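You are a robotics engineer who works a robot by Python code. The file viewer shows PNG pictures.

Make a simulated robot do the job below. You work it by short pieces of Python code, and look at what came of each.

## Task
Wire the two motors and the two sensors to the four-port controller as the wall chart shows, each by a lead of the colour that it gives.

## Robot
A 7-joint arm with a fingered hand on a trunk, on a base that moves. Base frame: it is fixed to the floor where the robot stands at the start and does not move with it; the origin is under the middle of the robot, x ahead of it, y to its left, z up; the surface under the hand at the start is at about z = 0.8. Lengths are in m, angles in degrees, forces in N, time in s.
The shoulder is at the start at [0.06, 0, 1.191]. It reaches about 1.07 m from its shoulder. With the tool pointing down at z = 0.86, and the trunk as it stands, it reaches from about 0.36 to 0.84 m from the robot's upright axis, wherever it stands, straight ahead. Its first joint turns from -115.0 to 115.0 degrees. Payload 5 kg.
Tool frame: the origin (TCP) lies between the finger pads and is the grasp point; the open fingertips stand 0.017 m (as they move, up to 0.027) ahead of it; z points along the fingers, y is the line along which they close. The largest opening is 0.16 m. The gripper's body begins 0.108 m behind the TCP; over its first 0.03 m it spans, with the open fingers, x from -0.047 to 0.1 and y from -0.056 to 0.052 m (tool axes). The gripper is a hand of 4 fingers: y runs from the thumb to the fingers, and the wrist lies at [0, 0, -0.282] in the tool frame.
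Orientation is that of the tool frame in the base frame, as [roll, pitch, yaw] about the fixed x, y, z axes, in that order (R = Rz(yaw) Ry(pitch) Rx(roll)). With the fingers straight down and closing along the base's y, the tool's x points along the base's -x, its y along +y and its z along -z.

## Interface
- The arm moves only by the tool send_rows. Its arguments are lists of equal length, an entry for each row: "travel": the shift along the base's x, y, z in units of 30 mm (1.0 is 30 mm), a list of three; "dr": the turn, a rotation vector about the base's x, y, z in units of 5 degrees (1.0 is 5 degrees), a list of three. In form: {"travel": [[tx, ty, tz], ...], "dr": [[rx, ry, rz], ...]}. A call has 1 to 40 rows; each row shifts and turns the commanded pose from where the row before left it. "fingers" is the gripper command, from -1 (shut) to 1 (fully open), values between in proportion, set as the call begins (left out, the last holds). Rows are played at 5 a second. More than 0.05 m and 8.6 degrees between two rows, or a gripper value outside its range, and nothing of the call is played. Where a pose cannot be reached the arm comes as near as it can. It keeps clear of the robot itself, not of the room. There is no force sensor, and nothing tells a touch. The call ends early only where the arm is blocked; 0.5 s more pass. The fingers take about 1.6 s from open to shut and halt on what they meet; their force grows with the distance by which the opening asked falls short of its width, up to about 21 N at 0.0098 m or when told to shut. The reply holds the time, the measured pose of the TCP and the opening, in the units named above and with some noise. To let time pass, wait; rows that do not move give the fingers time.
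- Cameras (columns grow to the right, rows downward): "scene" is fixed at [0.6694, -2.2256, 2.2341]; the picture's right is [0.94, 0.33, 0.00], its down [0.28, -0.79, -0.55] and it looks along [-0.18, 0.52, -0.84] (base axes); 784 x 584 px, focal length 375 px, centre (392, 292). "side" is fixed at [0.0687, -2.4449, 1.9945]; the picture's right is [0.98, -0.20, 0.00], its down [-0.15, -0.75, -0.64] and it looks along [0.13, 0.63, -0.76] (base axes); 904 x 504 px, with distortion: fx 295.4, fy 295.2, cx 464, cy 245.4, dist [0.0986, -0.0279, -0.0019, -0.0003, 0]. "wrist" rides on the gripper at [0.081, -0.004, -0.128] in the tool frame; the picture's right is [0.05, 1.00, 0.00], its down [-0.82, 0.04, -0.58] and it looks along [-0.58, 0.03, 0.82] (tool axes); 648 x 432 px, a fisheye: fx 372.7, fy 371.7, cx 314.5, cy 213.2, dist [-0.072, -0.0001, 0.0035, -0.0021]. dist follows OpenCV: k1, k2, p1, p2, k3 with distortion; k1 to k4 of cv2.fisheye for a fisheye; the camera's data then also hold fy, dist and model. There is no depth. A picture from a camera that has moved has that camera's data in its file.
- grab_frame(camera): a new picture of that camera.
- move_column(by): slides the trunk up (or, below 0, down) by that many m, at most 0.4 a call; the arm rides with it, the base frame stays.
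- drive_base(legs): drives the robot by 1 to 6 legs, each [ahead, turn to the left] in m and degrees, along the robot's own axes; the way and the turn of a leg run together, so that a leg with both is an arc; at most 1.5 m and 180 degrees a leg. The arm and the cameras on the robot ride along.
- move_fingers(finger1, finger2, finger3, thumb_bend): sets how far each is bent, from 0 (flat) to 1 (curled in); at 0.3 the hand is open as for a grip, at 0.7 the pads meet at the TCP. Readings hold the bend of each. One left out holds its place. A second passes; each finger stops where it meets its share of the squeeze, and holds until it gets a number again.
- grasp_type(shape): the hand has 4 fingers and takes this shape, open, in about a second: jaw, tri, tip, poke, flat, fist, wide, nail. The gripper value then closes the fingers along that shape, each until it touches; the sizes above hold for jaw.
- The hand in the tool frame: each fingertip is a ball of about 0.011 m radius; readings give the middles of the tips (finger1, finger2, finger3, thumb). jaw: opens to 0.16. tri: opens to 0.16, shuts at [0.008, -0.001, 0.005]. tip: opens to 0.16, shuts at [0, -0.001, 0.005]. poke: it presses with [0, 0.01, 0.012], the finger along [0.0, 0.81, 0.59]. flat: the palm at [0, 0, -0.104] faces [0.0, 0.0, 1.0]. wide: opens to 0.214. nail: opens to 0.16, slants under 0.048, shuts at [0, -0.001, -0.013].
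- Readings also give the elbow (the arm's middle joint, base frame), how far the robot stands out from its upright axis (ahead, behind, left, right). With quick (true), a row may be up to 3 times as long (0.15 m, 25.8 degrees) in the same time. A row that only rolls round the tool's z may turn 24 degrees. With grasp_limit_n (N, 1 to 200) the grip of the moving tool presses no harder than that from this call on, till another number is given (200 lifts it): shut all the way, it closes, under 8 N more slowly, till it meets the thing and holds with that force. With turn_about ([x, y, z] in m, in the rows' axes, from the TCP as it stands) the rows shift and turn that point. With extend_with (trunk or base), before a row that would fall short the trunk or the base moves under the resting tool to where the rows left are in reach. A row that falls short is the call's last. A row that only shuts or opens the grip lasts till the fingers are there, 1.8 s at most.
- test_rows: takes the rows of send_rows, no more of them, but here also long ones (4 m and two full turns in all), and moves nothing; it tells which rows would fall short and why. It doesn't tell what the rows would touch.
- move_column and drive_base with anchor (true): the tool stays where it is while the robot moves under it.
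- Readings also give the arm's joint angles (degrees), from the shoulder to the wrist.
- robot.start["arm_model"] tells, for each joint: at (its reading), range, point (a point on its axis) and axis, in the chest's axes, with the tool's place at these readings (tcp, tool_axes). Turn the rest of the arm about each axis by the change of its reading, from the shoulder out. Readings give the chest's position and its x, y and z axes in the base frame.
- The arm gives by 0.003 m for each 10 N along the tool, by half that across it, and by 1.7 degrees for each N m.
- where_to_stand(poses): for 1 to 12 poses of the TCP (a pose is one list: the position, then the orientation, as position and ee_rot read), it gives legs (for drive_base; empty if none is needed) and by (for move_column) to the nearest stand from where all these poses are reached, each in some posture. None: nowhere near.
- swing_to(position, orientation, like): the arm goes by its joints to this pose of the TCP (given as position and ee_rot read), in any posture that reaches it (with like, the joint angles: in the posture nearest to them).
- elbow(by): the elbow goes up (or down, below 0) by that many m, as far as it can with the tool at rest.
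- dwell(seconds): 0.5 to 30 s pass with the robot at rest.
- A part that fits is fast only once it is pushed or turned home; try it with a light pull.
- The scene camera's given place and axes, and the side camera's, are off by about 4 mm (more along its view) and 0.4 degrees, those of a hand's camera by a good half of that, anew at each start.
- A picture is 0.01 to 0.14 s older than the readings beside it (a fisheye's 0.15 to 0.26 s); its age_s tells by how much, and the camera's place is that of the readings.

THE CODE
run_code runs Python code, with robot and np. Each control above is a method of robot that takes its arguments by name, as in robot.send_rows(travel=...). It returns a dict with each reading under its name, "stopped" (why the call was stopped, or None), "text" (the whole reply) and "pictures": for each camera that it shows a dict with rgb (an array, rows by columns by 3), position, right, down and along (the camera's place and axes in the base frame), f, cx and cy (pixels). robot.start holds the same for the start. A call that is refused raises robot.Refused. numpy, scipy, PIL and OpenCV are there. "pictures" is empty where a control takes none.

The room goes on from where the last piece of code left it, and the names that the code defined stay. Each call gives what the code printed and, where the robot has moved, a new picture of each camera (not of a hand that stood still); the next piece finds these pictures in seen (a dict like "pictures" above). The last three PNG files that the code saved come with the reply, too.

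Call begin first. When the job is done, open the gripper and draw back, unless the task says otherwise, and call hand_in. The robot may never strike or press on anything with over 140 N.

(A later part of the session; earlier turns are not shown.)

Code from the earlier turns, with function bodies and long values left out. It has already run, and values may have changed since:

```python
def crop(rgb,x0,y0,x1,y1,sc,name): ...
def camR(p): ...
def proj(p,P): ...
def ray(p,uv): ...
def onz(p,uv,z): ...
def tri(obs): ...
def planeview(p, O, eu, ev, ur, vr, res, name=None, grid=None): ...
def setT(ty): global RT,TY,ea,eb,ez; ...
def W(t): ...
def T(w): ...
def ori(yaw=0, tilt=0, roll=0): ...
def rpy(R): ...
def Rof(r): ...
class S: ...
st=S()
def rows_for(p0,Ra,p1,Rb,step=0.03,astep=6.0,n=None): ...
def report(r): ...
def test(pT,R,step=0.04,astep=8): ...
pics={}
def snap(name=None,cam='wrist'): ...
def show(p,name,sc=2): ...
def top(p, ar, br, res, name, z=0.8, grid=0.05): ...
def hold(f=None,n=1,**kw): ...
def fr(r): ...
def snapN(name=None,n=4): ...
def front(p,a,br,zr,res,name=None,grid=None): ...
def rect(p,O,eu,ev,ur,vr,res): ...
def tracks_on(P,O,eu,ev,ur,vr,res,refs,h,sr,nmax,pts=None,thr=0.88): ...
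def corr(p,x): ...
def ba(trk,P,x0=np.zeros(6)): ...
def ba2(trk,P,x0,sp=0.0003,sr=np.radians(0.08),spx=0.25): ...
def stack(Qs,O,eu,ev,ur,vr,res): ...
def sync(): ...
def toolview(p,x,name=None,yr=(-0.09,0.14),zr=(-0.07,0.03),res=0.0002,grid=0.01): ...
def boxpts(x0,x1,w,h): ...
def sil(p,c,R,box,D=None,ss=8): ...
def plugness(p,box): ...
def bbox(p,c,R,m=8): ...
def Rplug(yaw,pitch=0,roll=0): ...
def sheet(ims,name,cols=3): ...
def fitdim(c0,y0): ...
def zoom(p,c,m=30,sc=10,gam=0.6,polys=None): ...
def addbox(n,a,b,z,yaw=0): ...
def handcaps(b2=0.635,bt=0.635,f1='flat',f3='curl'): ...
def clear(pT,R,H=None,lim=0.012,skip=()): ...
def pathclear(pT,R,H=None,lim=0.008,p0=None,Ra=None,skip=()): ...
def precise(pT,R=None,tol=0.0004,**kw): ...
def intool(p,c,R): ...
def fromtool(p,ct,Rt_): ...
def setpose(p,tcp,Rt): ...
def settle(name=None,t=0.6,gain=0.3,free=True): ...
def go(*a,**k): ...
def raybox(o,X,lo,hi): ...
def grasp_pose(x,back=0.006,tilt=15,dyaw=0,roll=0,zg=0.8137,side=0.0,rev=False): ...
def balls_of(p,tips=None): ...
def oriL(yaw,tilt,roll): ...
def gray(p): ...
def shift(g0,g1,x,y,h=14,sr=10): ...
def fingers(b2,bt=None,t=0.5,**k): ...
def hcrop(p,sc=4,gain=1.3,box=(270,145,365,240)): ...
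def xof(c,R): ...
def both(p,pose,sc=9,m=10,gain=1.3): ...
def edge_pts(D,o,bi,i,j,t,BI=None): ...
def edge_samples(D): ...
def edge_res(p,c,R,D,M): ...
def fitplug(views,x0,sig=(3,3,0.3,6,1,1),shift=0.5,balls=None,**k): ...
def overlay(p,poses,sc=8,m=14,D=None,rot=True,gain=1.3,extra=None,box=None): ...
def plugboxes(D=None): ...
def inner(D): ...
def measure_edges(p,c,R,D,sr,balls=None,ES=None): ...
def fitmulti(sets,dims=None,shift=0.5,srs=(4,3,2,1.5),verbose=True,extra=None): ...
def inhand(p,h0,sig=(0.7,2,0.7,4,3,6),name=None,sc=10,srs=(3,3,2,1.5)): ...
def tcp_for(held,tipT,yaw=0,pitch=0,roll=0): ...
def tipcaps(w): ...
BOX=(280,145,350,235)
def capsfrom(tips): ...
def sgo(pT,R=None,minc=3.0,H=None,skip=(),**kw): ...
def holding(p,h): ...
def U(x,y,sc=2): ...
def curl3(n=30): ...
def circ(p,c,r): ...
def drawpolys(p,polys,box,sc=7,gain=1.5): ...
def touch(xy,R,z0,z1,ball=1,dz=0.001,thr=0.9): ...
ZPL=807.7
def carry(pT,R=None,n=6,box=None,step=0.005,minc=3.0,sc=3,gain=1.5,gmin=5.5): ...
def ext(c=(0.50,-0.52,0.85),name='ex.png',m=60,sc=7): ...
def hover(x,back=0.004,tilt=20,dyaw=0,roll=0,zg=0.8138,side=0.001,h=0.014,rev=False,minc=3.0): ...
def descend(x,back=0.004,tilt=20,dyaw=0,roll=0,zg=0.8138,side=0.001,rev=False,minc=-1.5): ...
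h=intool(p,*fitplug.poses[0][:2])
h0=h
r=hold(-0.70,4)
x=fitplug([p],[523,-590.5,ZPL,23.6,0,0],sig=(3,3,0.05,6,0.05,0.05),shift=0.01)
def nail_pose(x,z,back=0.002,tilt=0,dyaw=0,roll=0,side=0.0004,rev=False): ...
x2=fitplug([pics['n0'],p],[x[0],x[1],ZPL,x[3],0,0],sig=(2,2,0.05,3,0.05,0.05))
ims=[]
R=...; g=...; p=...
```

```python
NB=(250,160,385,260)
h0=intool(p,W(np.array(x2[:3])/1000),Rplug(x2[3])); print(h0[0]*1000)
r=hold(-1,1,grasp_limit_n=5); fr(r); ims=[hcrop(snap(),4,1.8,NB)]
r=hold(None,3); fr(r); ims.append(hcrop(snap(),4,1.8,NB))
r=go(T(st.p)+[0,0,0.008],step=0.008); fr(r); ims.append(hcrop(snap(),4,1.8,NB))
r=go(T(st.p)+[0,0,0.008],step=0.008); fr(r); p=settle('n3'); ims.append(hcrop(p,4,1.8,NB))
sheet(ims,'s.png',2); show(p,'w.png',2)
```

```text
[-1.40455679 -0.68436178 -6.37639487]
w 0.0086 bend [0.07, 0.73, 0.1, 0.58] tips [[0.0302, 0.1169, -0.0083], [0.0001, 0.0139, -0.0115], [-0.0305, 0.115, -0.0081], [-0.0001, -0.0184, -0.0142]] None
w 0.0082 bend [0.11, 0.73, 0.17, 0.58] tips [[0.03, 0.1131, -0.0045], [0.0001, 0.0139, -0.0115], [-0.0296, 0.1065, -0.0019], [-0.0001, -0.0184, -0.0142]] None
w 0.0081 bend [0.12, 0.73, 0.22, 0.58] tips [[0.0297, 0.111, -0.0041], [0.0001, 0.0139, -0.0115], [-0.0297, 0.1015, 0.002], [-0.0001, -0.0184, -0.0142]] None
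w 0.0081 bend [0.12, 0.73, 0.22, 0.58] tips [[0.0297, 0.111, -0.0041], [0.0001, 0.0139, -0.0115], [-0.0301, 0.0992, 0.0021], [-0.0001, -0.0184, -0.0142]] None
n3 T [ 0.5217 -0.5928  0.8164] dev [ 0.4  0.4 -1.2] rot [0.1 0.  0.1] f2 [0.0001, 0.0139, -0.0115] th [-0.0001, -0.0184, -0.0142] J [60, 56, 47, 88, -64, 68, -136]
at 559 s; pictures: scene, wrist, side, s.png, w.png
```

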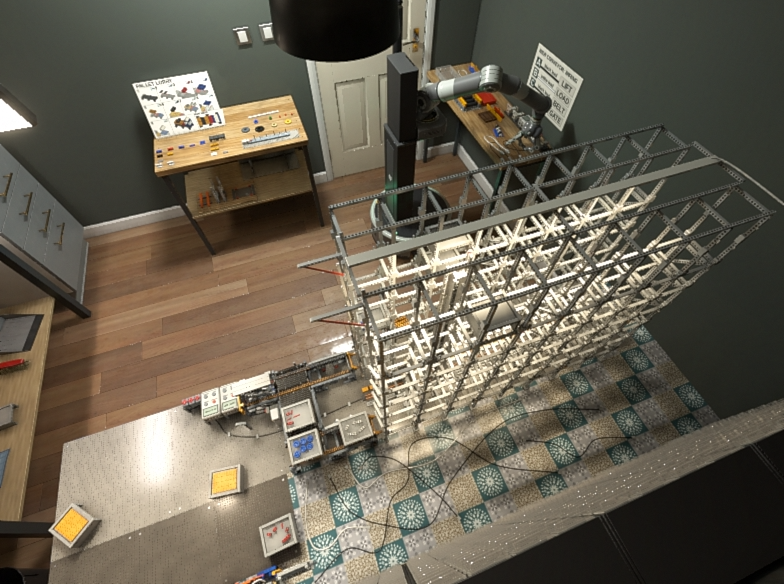

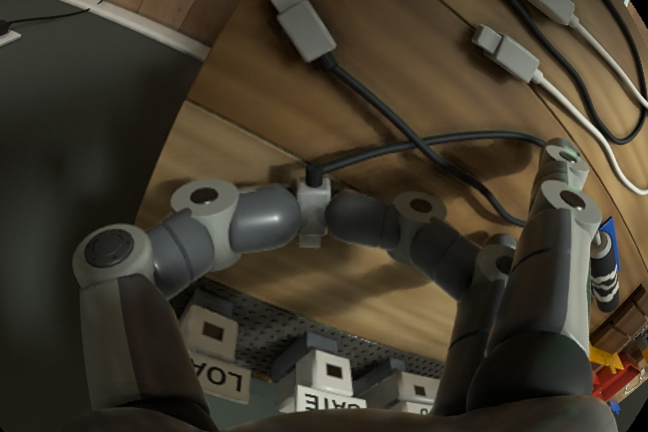

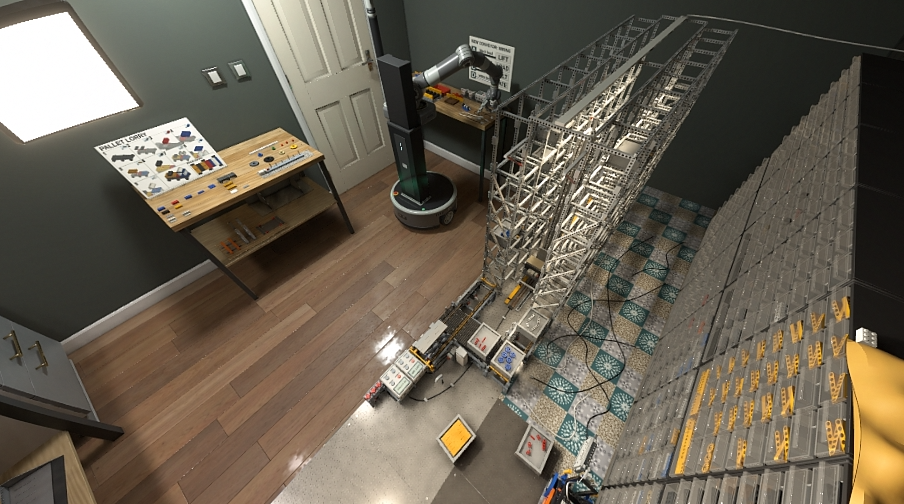

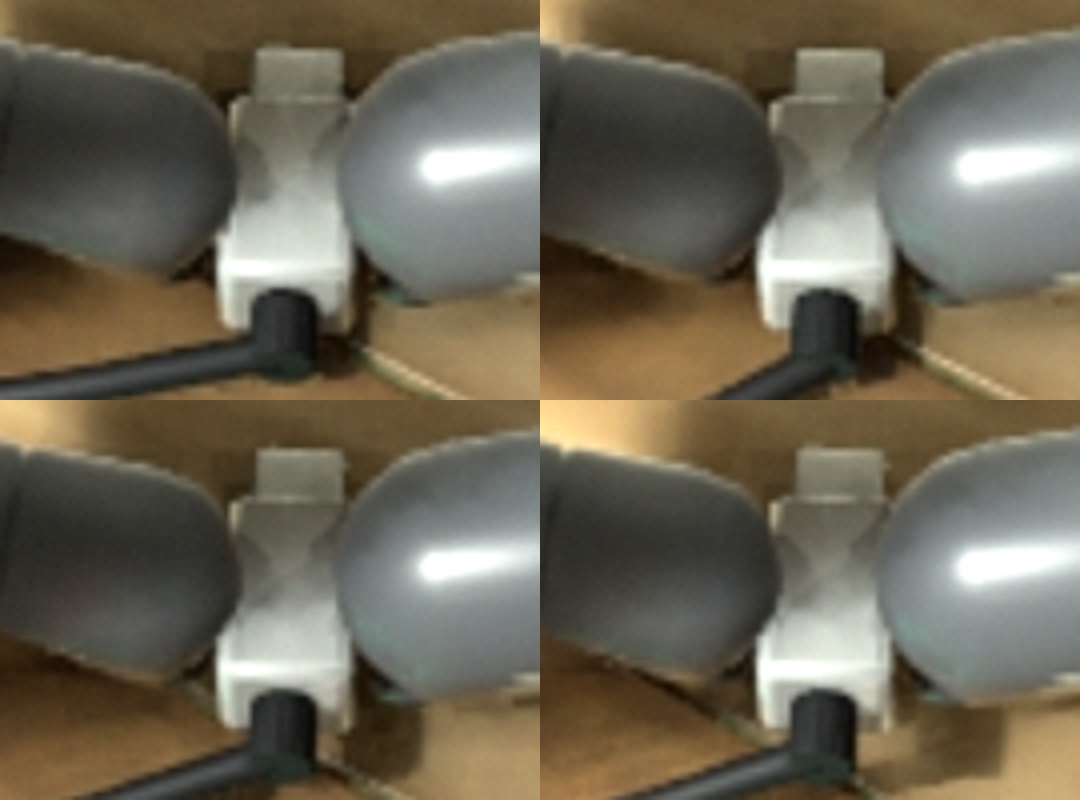

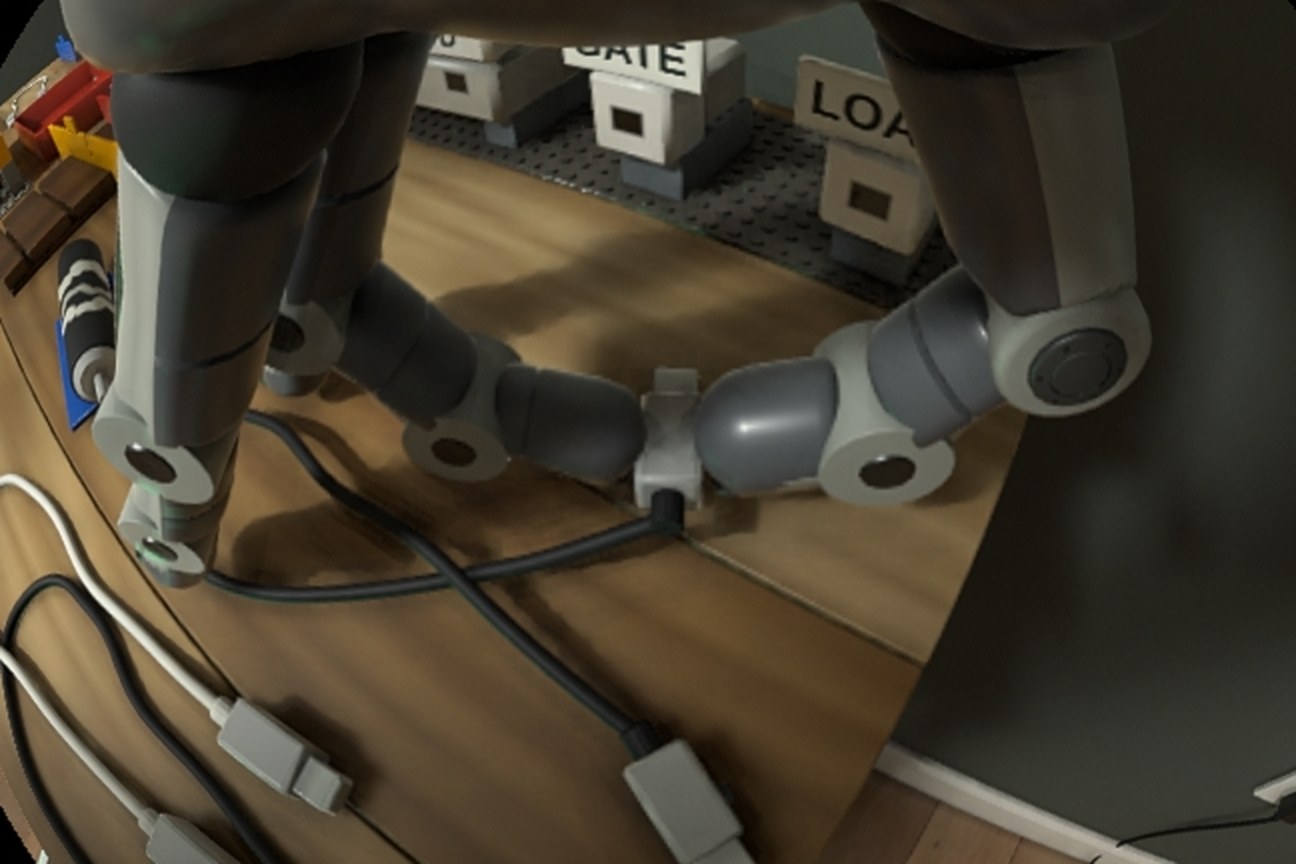

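```python
for i in range(3):
    r=robot.move_fingers(finger1=0,finger3=0); st.last=r; fr(r)
p=settle('n4'); hN=inhand(p,h0,name='z.png')
pn=pics['n2']; pd=pics['dn']
cP1=T(onz(pd,U(675,780),0.8077))*1000; print(cP1)
xP1=fitplug([pd,pics['n0'],pn],[cP1[0],cP1[1],ZPL,-88,0,0],sig=(4,4,0.3,6,1,1))
sheet(both(pd,fitplug.poses[0][:2],sc=5)+both(pn,fitplug.poses[2][:2],sc=5),'s.png',2)
```

```text
w 0.1159 bend [0.14, 0.73, 0.15, 0.58] tips [[0.0294, 0.1092, -0.0015], [0.0001, 0.0139, -0.0115], [-0.0298, 0.1093, -0.0031], [-0.0001, -0.0184, -0.0142]] None
w 0.1131 bend [0.16, 0.73, 0.07, 0.58] tips [[0.0296, 0.1061, -0.0002], [0.0001, 0.0139, -0.0115], [-0.0291, 0.118, -0.0107], [-0.0001, -0.0184, -0.0142]] None
w 0.1158 bend [0.14, 0.73, 0.04, 0.58] tips [[0.0301, 0.1087, -0.002], [0.0001, 0.0139, -0.0115], [-0.0305, 0.1216, -0.0122], [-0.0001, -0.0184, -0.0142]] None
n4 T [ 0.5218 -0.5927  0.8163] dev [ 0.3  0.2 -0.8] rot [0.1 0.  0. ] f2 [0.0001, 0.0139, -0.0115] th [-0.0001, -0.0184, -0.0142] J [60, 56, 47, 88, -64, 68, -136]
fit [ 523.27 -593.19  822.55   29.08    1.35    1.18] sd [0.29 0.2  0.55 0.27 1.11 1.07] n 16 med 0.25
in tool mm [-1.07 -1.01 -6.32] yaw,pitch,roll vs hand [-0.7  1.3  0.1]
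[ 460.83553211 -622.37273692  807.7       ]
fit [ 460.64 -622.73  807.73  -84.81   -0.09   -0.33] sd [0.32 0.36 0.27 0.53 0.82 0.94] n 22 med 0.4
at 562 s; pictures: scene, wrist, side, z.png, s.png
```

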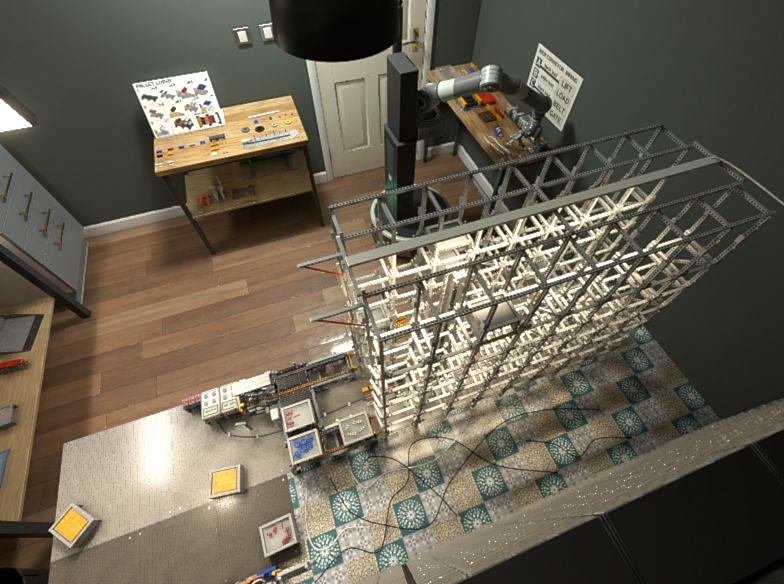

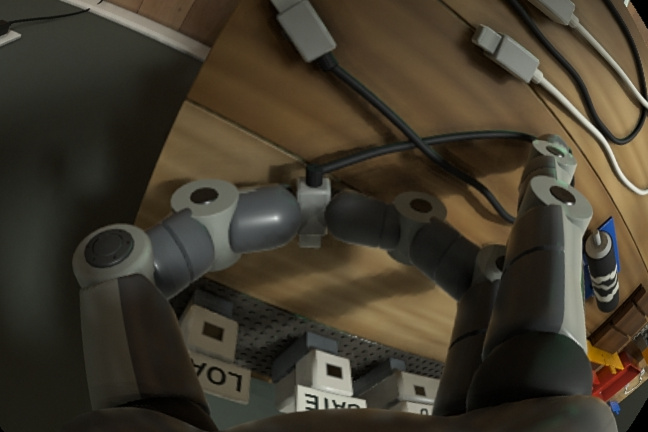

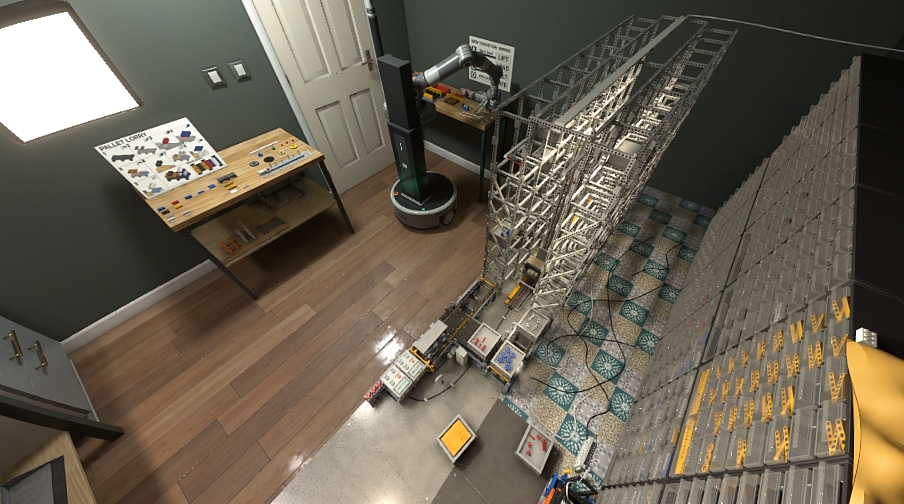

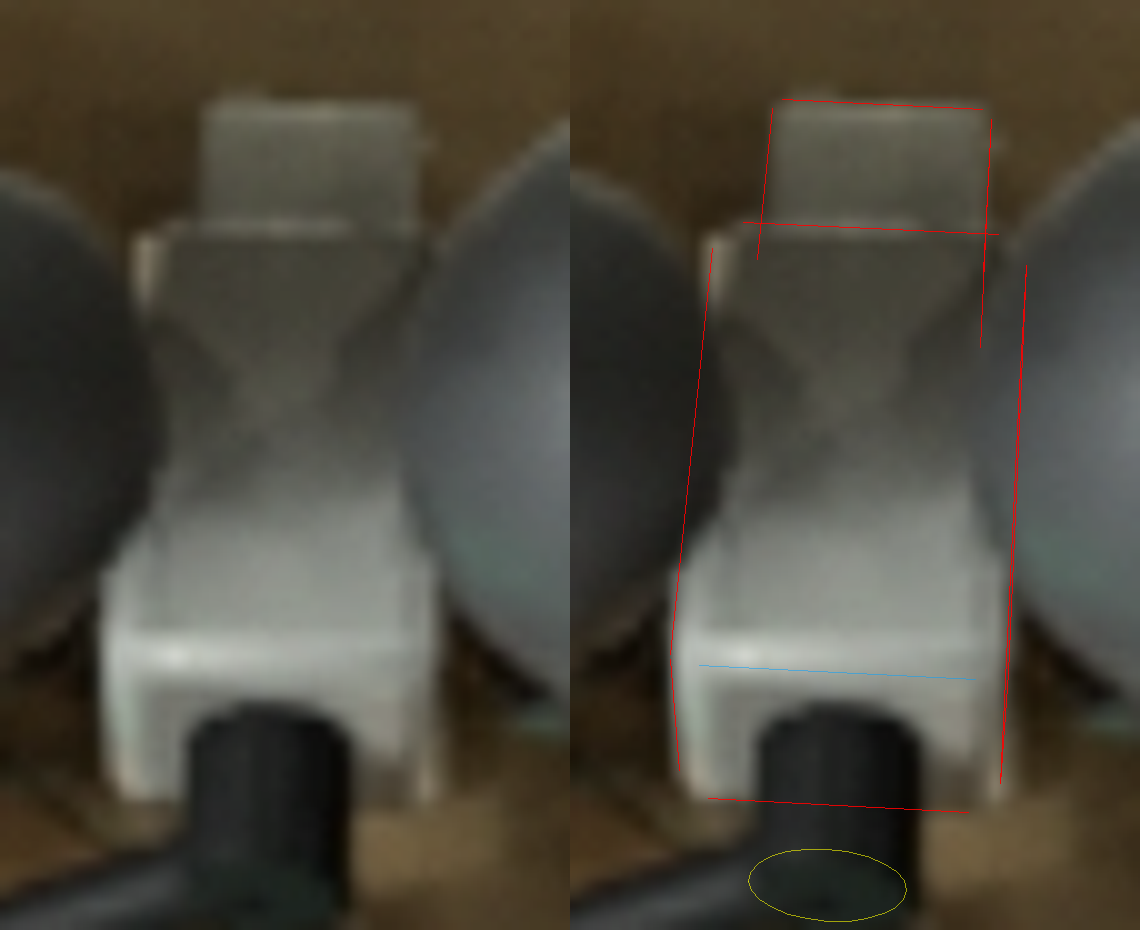

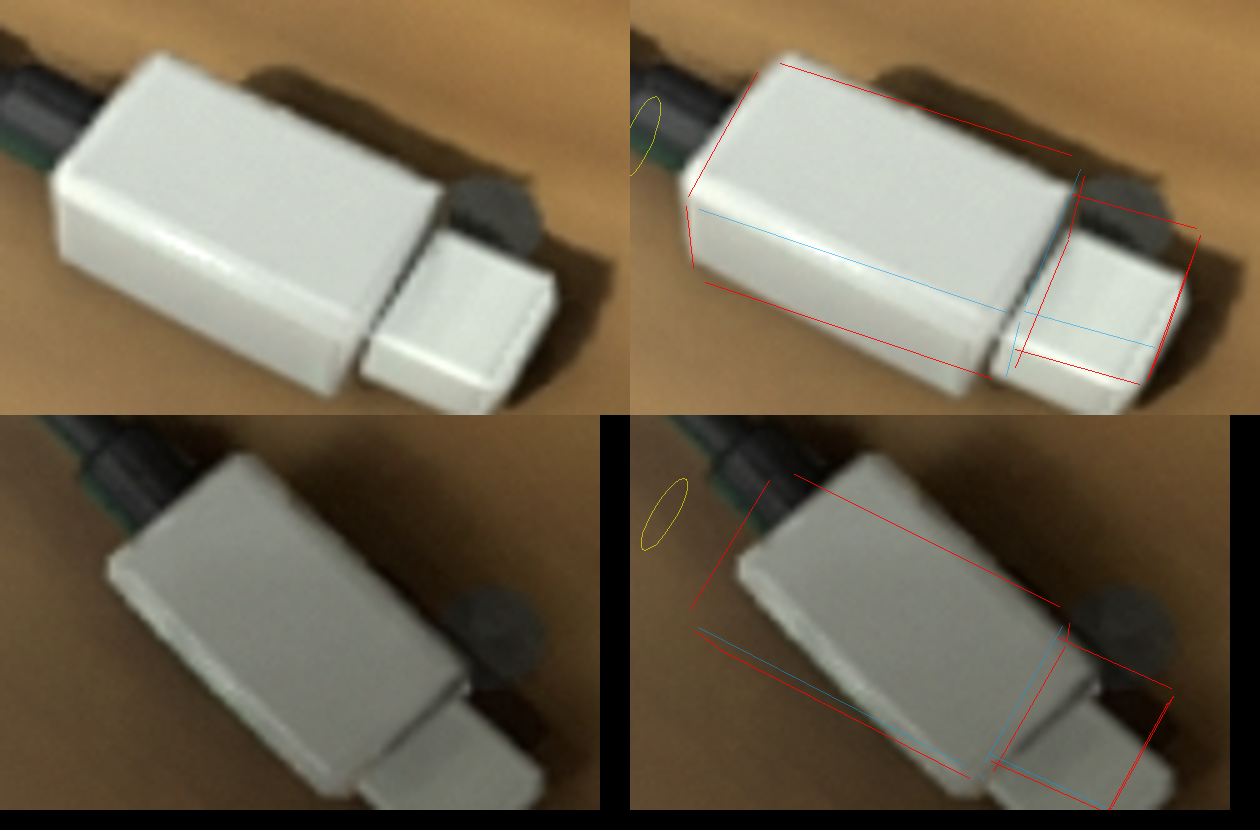

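```python
for i in range(4):
    r=robot.move_fingers(finger1=0,finger3=0); st.last=r; print(r['bend'])
def place_pose(h,cT,yaw,pitch=0,roll=0):
    Rp=Rplug(yaw,pitch,roll); Rt=Rp@h[1].T
    return T(W(cT)-Rt@h[0]),Rt
g,R=place_pose(hN,[0.535,-0.575,0.8077],0,1.3,1.2); print(g)
r=go(g+[0,0,0.015],R,step=0.005,astep=2); fr(r)
p=settle('n5'); ims=[hcrop(p,4,1.8,NB)]
r=go(g+[0,0,0.0005],R,step=0.003); p=settle('n6'); ims.append(hcrop(p,4,1.8,NB))
r=hold(-0.70,4); fr(r); p=settle('n7'); ims.append(hcrop(p,4,1.8,NB))
go(g+[0,0,0.045],R,step=0.01)
r=robot.grasp_type(shape='tip'); st.last=r; r=hold(-0.70,4,grasp_limit_n=8); fr(r)
p=settle('t0'); 
x=fitplug([pics['n7'],p],[535,-575,ZPL,0,0,0],sig=(3,3,0.05,6,0.05,0.05)); ims+=both(p,fitplug.poses[1][:2],sc=6)
sheet(ims,'s.png',3); show(p,'w.png',2)
```

```text
[0.15, 0.73, 0.04, 0.58]
[0.11, 0.73, 0.04, 0.58]
[0.12, 0.73, 0.04, 0.58]
[0.12, 0.73, 0.04, 0.58]
[ 0.53391235 -0.57387671  0.80140277]
w 0.117 bend [0.13, 0.73, 0.04, 0.58] tips [[0.0299, 0.1102, -0.0029], [0.0001, 0.0139, -0.0115], [-0.0304, 0.1209, -0.0112], [-0.0001, -0.0184, -0.0142]] None
n5 T [ 0.5339 -0.5738  0.8165] dev [-0.1  0.1  0.2] rot [ 0.1  0.1 -0. ] f2 [0.0001, 0.0139, -0.0115] th [-0.0001, -0.0184, -0.0142] J [56, 54, 45, 88, -60, 66, -106]
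n6 T [ 0.5334 -0.5738  0.8021] dev [-1.   0.2  0.4] rot [ 0.3  0.2 -0. ] f2 [0.0001, 0.0139, -0.0115] th [-0.0001, -0.0184, -0.0142] J [56, 56, 44, 88, -60, 65, -106]
w 0.0234 bend [0.01, 0.7, 0.06, 0.55] tips [[0.0293, 0.125, -0.0146], [-0.0005, 0.0218, -0.011], [-0.0302, 0.1179, -0.0086], [-0.0001, -0.0244, -0.0138]] None
n7 T [ 0.5337 -0.574   0.8021] dev [ 0.2 -0.5  0. ] rot [-0.   0.1 -0. ] f2 [-0.0005, 0.0218, -0.011] th [-0.0001, -0.0244, -0.0138] J [56, 56, 44, 88, -61, 65, -106]
w 0.0248 bend [0.03, 0.64, 0.02, 0.64] tips [[0.03, 0.1216, -0.0125], [0.0004, 0.0218, 0.0061], [-0.0298, 0.1244, -0.0139], [-0.0004, -0.0252, 0.0036]] None
t0 T [ 0.5338 -0.5743  0.8474] dev [-0.2 -0.8  1.9] rot [ 0.   0.1 -0.1] f2 [0.0004, 0.0218, 0.0061] th [-0.0004, -0.0252, 0.0036] J [57, 52, 46, 88, -59, 69, -109]
fit [ 535.29 -575.38  807.69    0.83    0.      0.  ] sd [0.4  0.35 0.05 0.16 0.05 0.05] n 62 med 0.32
at 581 s; pictures: scene, wrist, side, s.png, w.png
```

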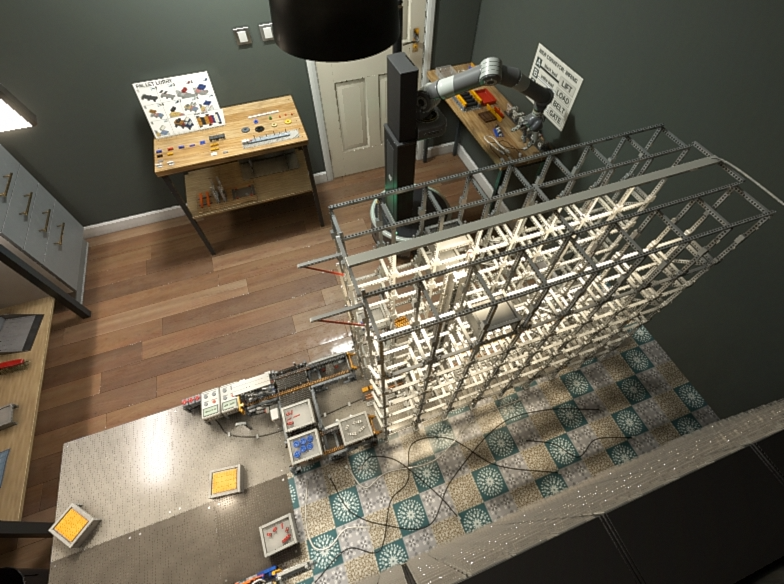

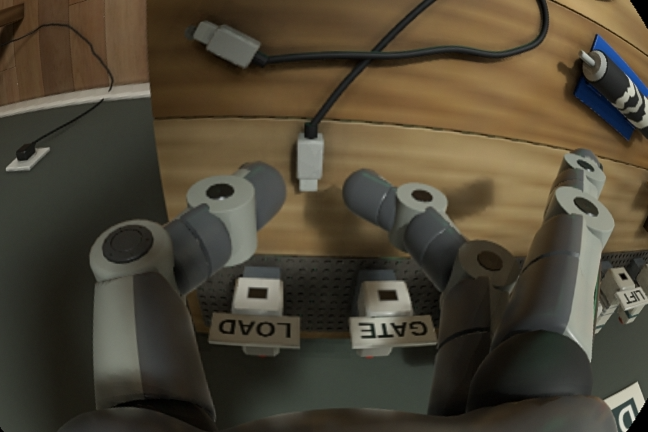

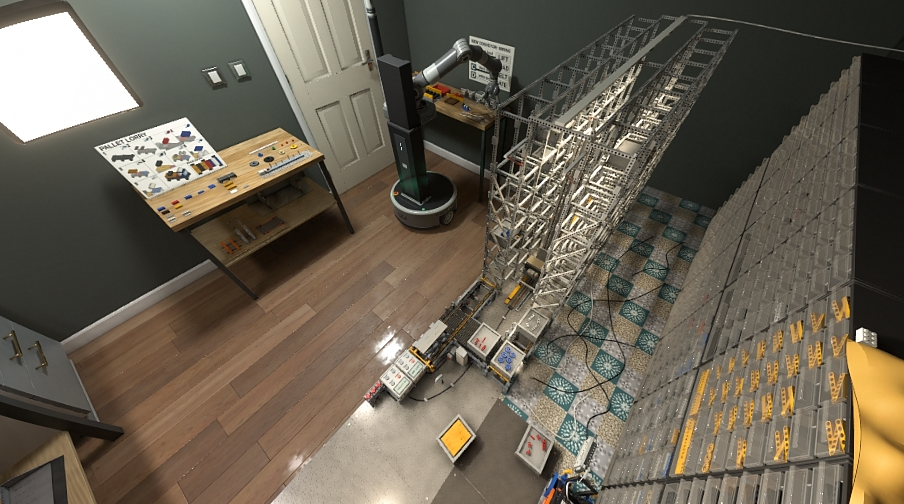

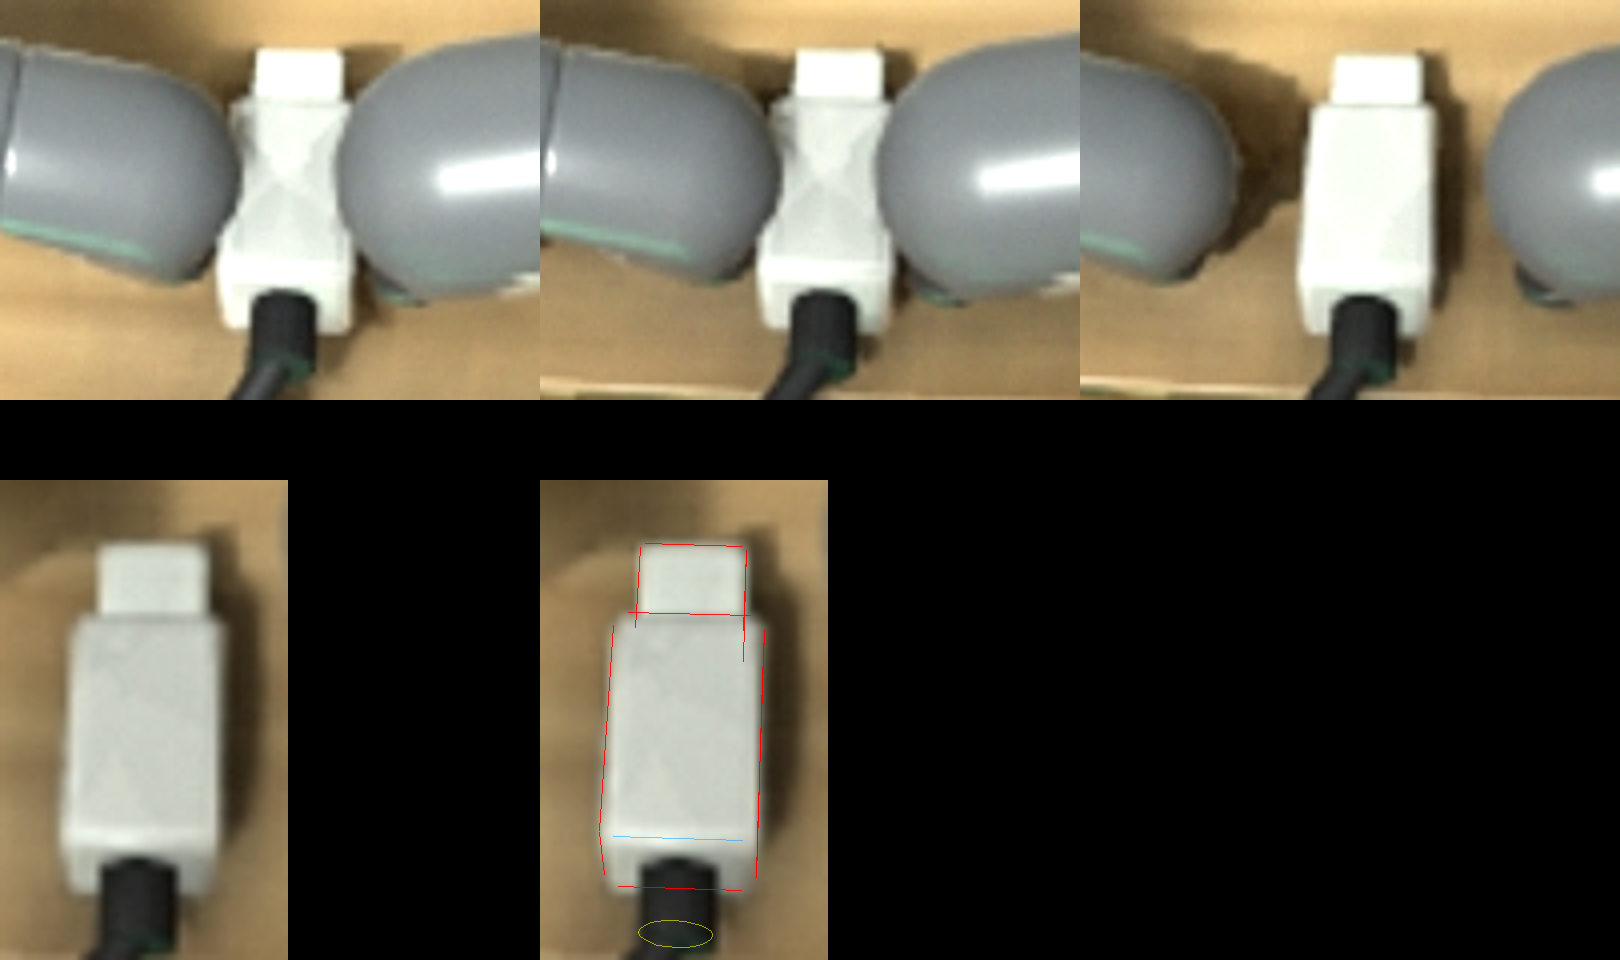

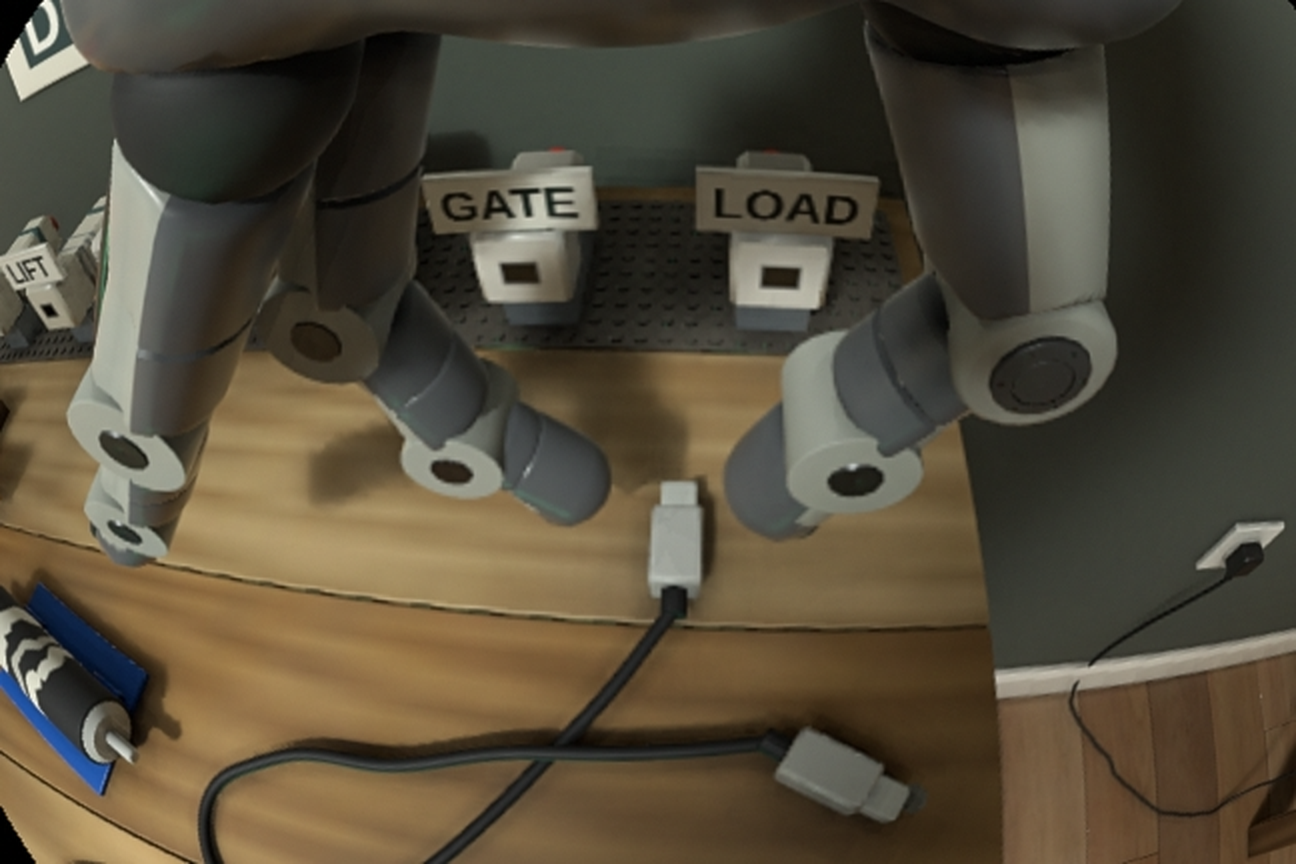

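```python
kw=dict(back=0.004,tilt=19,roll=1.5,zg=0.8133)
x2,p=hover(x,**kw); xm=(x+x2)/2
x3,p=descend(xm,minc=-2.5,**kw); h0=intool(p,*fitplug.poses[0][:2]); print(h0[0]*1000)
ims=[hcrop(p,5,1.5,BOX)]
def pinch(N=8,f=-0.96):
    r=hold(f,1,grasp_limit_n=N); 
    r2=robot.move_fingers(finger1=0,finger3=0); st.last=r2; fr(r); fr(r2)
    for i in range(3):
        if max(r2['bend'][0],r2['bend'][2])<0.035: break
        r2=robot.move_fingers(finger1=0,finger3=0); st.last=r2; fr(r2)
pinch(); ims.append(hcrop(snap(),5,1.5,BOX))
ims+=carry(T(st.p)+[0,0,0.004],n=2,box=BOX,sc=5,step=0.002,minc=-3,gain=1.5)
sheet(ims,'s.png',4)
```

```text
hov T [ 0.5298 -0.575   0.8321] dev [ 0.2 -0.8  0.1] rot [ 0.1 -0.1 -0.3] f2 [0.0004, 0.0218, 0.0061] th [-0.0004, -0.0252, 0.0036] J [70, 48, 50, 106, -59, 36, -92]
fit [ 534.49 -575.22  807.69    1.17   -0.      0.  ] sd [0.15 0.04 0.05 0.25 0.05 0.05] n 30 med 0.18
clear {'f2/table': 4.8, 'th/table': 4.0}
clear {'f2/table': -0.2, 'th/table': -1.0}
dn T [ 0.529  -0.5747  0.8192] dev [-0.4 -0.3  2.3] rot [-0.3 -0.1 -0.1] f2 [0.0004, 0.0218, 0.0061] th [0.0002, -0.0239, 0.0042] J [69, 49, 49, 106, -60, 34, -91]
fit [ 532.44 -575.16  807.69    0.45   -0.01    0.  ] sd [0.19 0.04 0.05 0.25 0.05 0.05] n 27 med 0.29
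[ 0.56345234 -0.78365877 11.97175348]
w 0.0078 bend [0.13, 0.69, 0.14, 0.68] tips [[0.03, 0.1128, -0.0049], [-0.0001, 0.0131, 0.0062], [-0.0303, 0.1098, -0.0017], [-0.0002, -0.0181, 0.0039]] None
w 0.1288 bend [0.04, 0.69, 0.13, 0.68] tips [[0.0304, 0.1222, -0.0119], [-0.0001, 0.0131, 0.0062], [-0.0307, 0.1103, -0.0038], [-0.0002, -0.0181, 0.0039]] None
w 0.1336 bend [0.0, 0.69, 0.14, 0.67] tips [[0.0303, 0.1253, -0.0159], [0.0002, 0.0119, 0.006], [-0.0297, 0.1096, -0.0017], [-0.0002, -0.0181, 0.0039]] None
w 0.1341 bend [0.0, 0.69, 0.12, 0.67] tips [[0.0303, 0.1253, -0.0159], [0.0002, 0.0119, 0.006], [-0.0304, 0.11, -0.0027], [0.0006, -0.0188, 0.0039]] None
w 0.1341 bend [0.0, 0.69, 0.14, 0.67] tips [[0.0303, 0.1253, -0.0159], [0.0002, 0.0119, 0.006], [-0.0297, 0.1087, -0.0017], [0.0006, -0.0188, 0.0039]] None
clear {'f2/table': -0.3, 'th/table': -1.2}
gaps [np.float64(6.7), np.float64(6.7)] [0.0002 0.0119 0.006 ] [ 0.0006 -0.0188  0.0039]
at 593 s; pictures: scene, wrist, side, s.png
```

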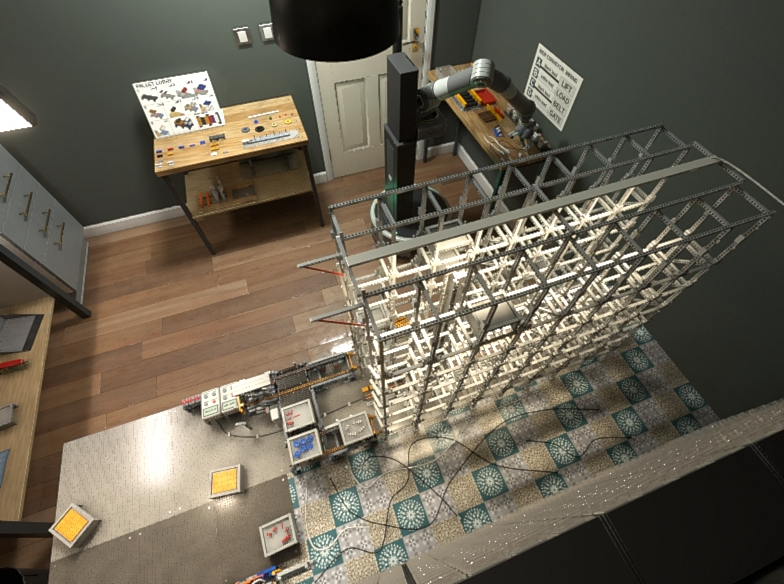

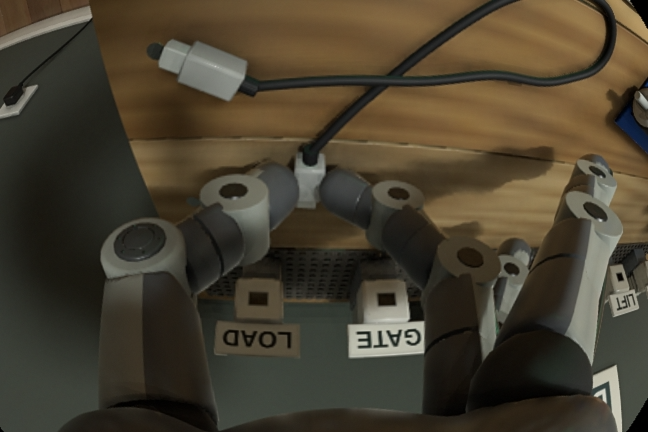

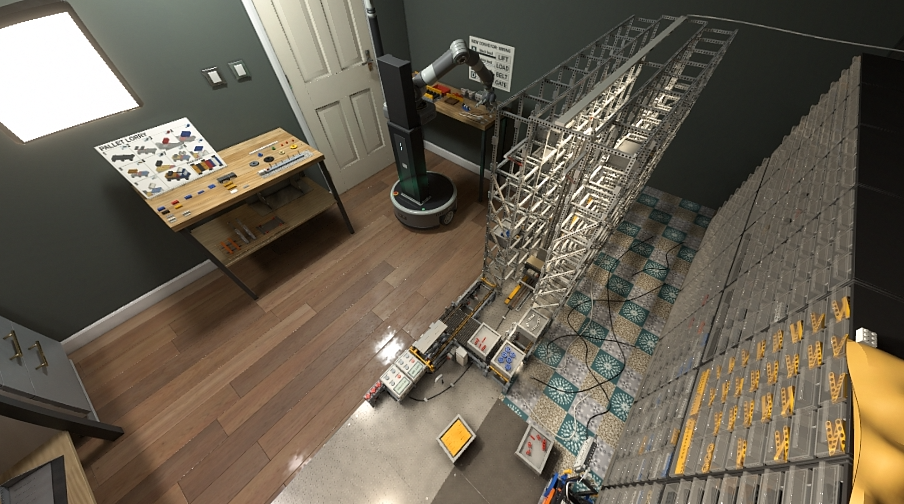

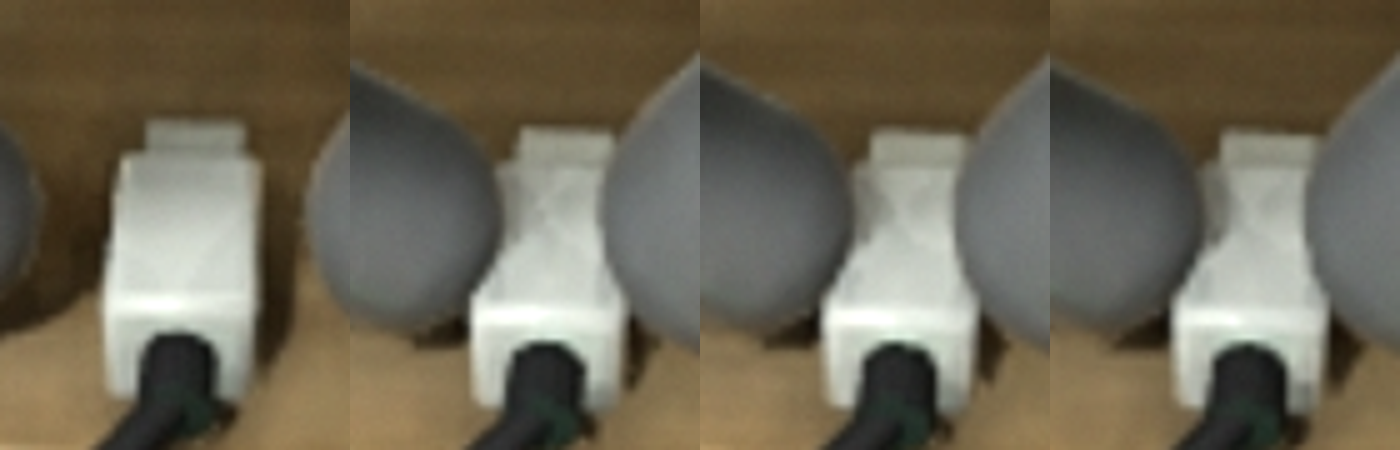

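```python
p=settle('t1'); hT=inhand(p,h0,name='z.png',sc=7)
c=T(onz(p,np.array([215,72.]),0.8077))*1000; print(c)
xP1=fitplug([p],[c[0],c[1],ZPL,-112,0,0],sig=(4,4,0.05,8,0.05,0.05),shift=0.01,srs=(8,6,4,3,2,1.5)); ims0=both(p,fitplug.poses[0][:2],sc=5)
g,R=place_pose(hT,[xP1[0]/1000,xP1[1]/1000,0.8077+0.011+0.012],xP1[3])
print(g)
ims=carry(T(st.p)+[0,0,0.016],n=2,box=BOX,sc=3,step=0.004,minc=-3,gain=1.5)
if carry.ok: ims+=carry([0.495,-0.60,g[2]],ori(-50,19,1.5),n=3,box=BOX,sc=3,gain=1.5)
if carry.ok: ims+=carry(g,R,n=3,box=BOX,sc=3,gain=1.5)
p=settle('t2'); show(p,'w.png',2); sheet(ims+ims0,'s.png',4)
```

```text
t1 T [ 0.5294 -0.5745  0.8219] dev [ 0.3  0.  -0.2] rot [ 0.1 -0.1 -0. ] f2 [0.0005, 0.0117, 0.0059] th [-0.0002, -0.0193, 0.0036] J [69, 49, 50, 106, -59, 35, -92]
fit [ 532.49 -574.23  810.01    1.87   -2.22    3.26] sd [0.64 0.3  0.58 2.5  2.11 3.55] n 4 med 0.13
in tool mm [ 0.99 -0.11 12.29] yaw,pitch,roll vs hand [  0.9 -21.3   2. ]
[ 478.55173271 -612.73549985  807.7       ]
fit [ 477.42 -614.25  807.71 -118.5     0.     -0.  ] sd [0.06 0.06 0.05 0.29 0.05 0.05] n 23 med 0.15
[ 0.47954639 -0.61136799  0.84249992]
clear {'f2/table': 3.7, 'th/table': 3.1}
LOST?
gaps [np.float64(-0.8)] [0.0002 0.0058 0.004 ] [-0.0003 -0.0174  0.003 ]
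t2 T [ 0.529  -0.5746  0.8302] dev [-0.6 -0.1  0.5] rot [ 0. -0. -0.] f2 [0.0002, 0.0058, 0.004] th [-0.0003, -0.0174, 0.003] J [70, 48, 50, 106, -58, 36, -93]
at 595 s; pictures: scene, wrist, side, z.png, w.png
```

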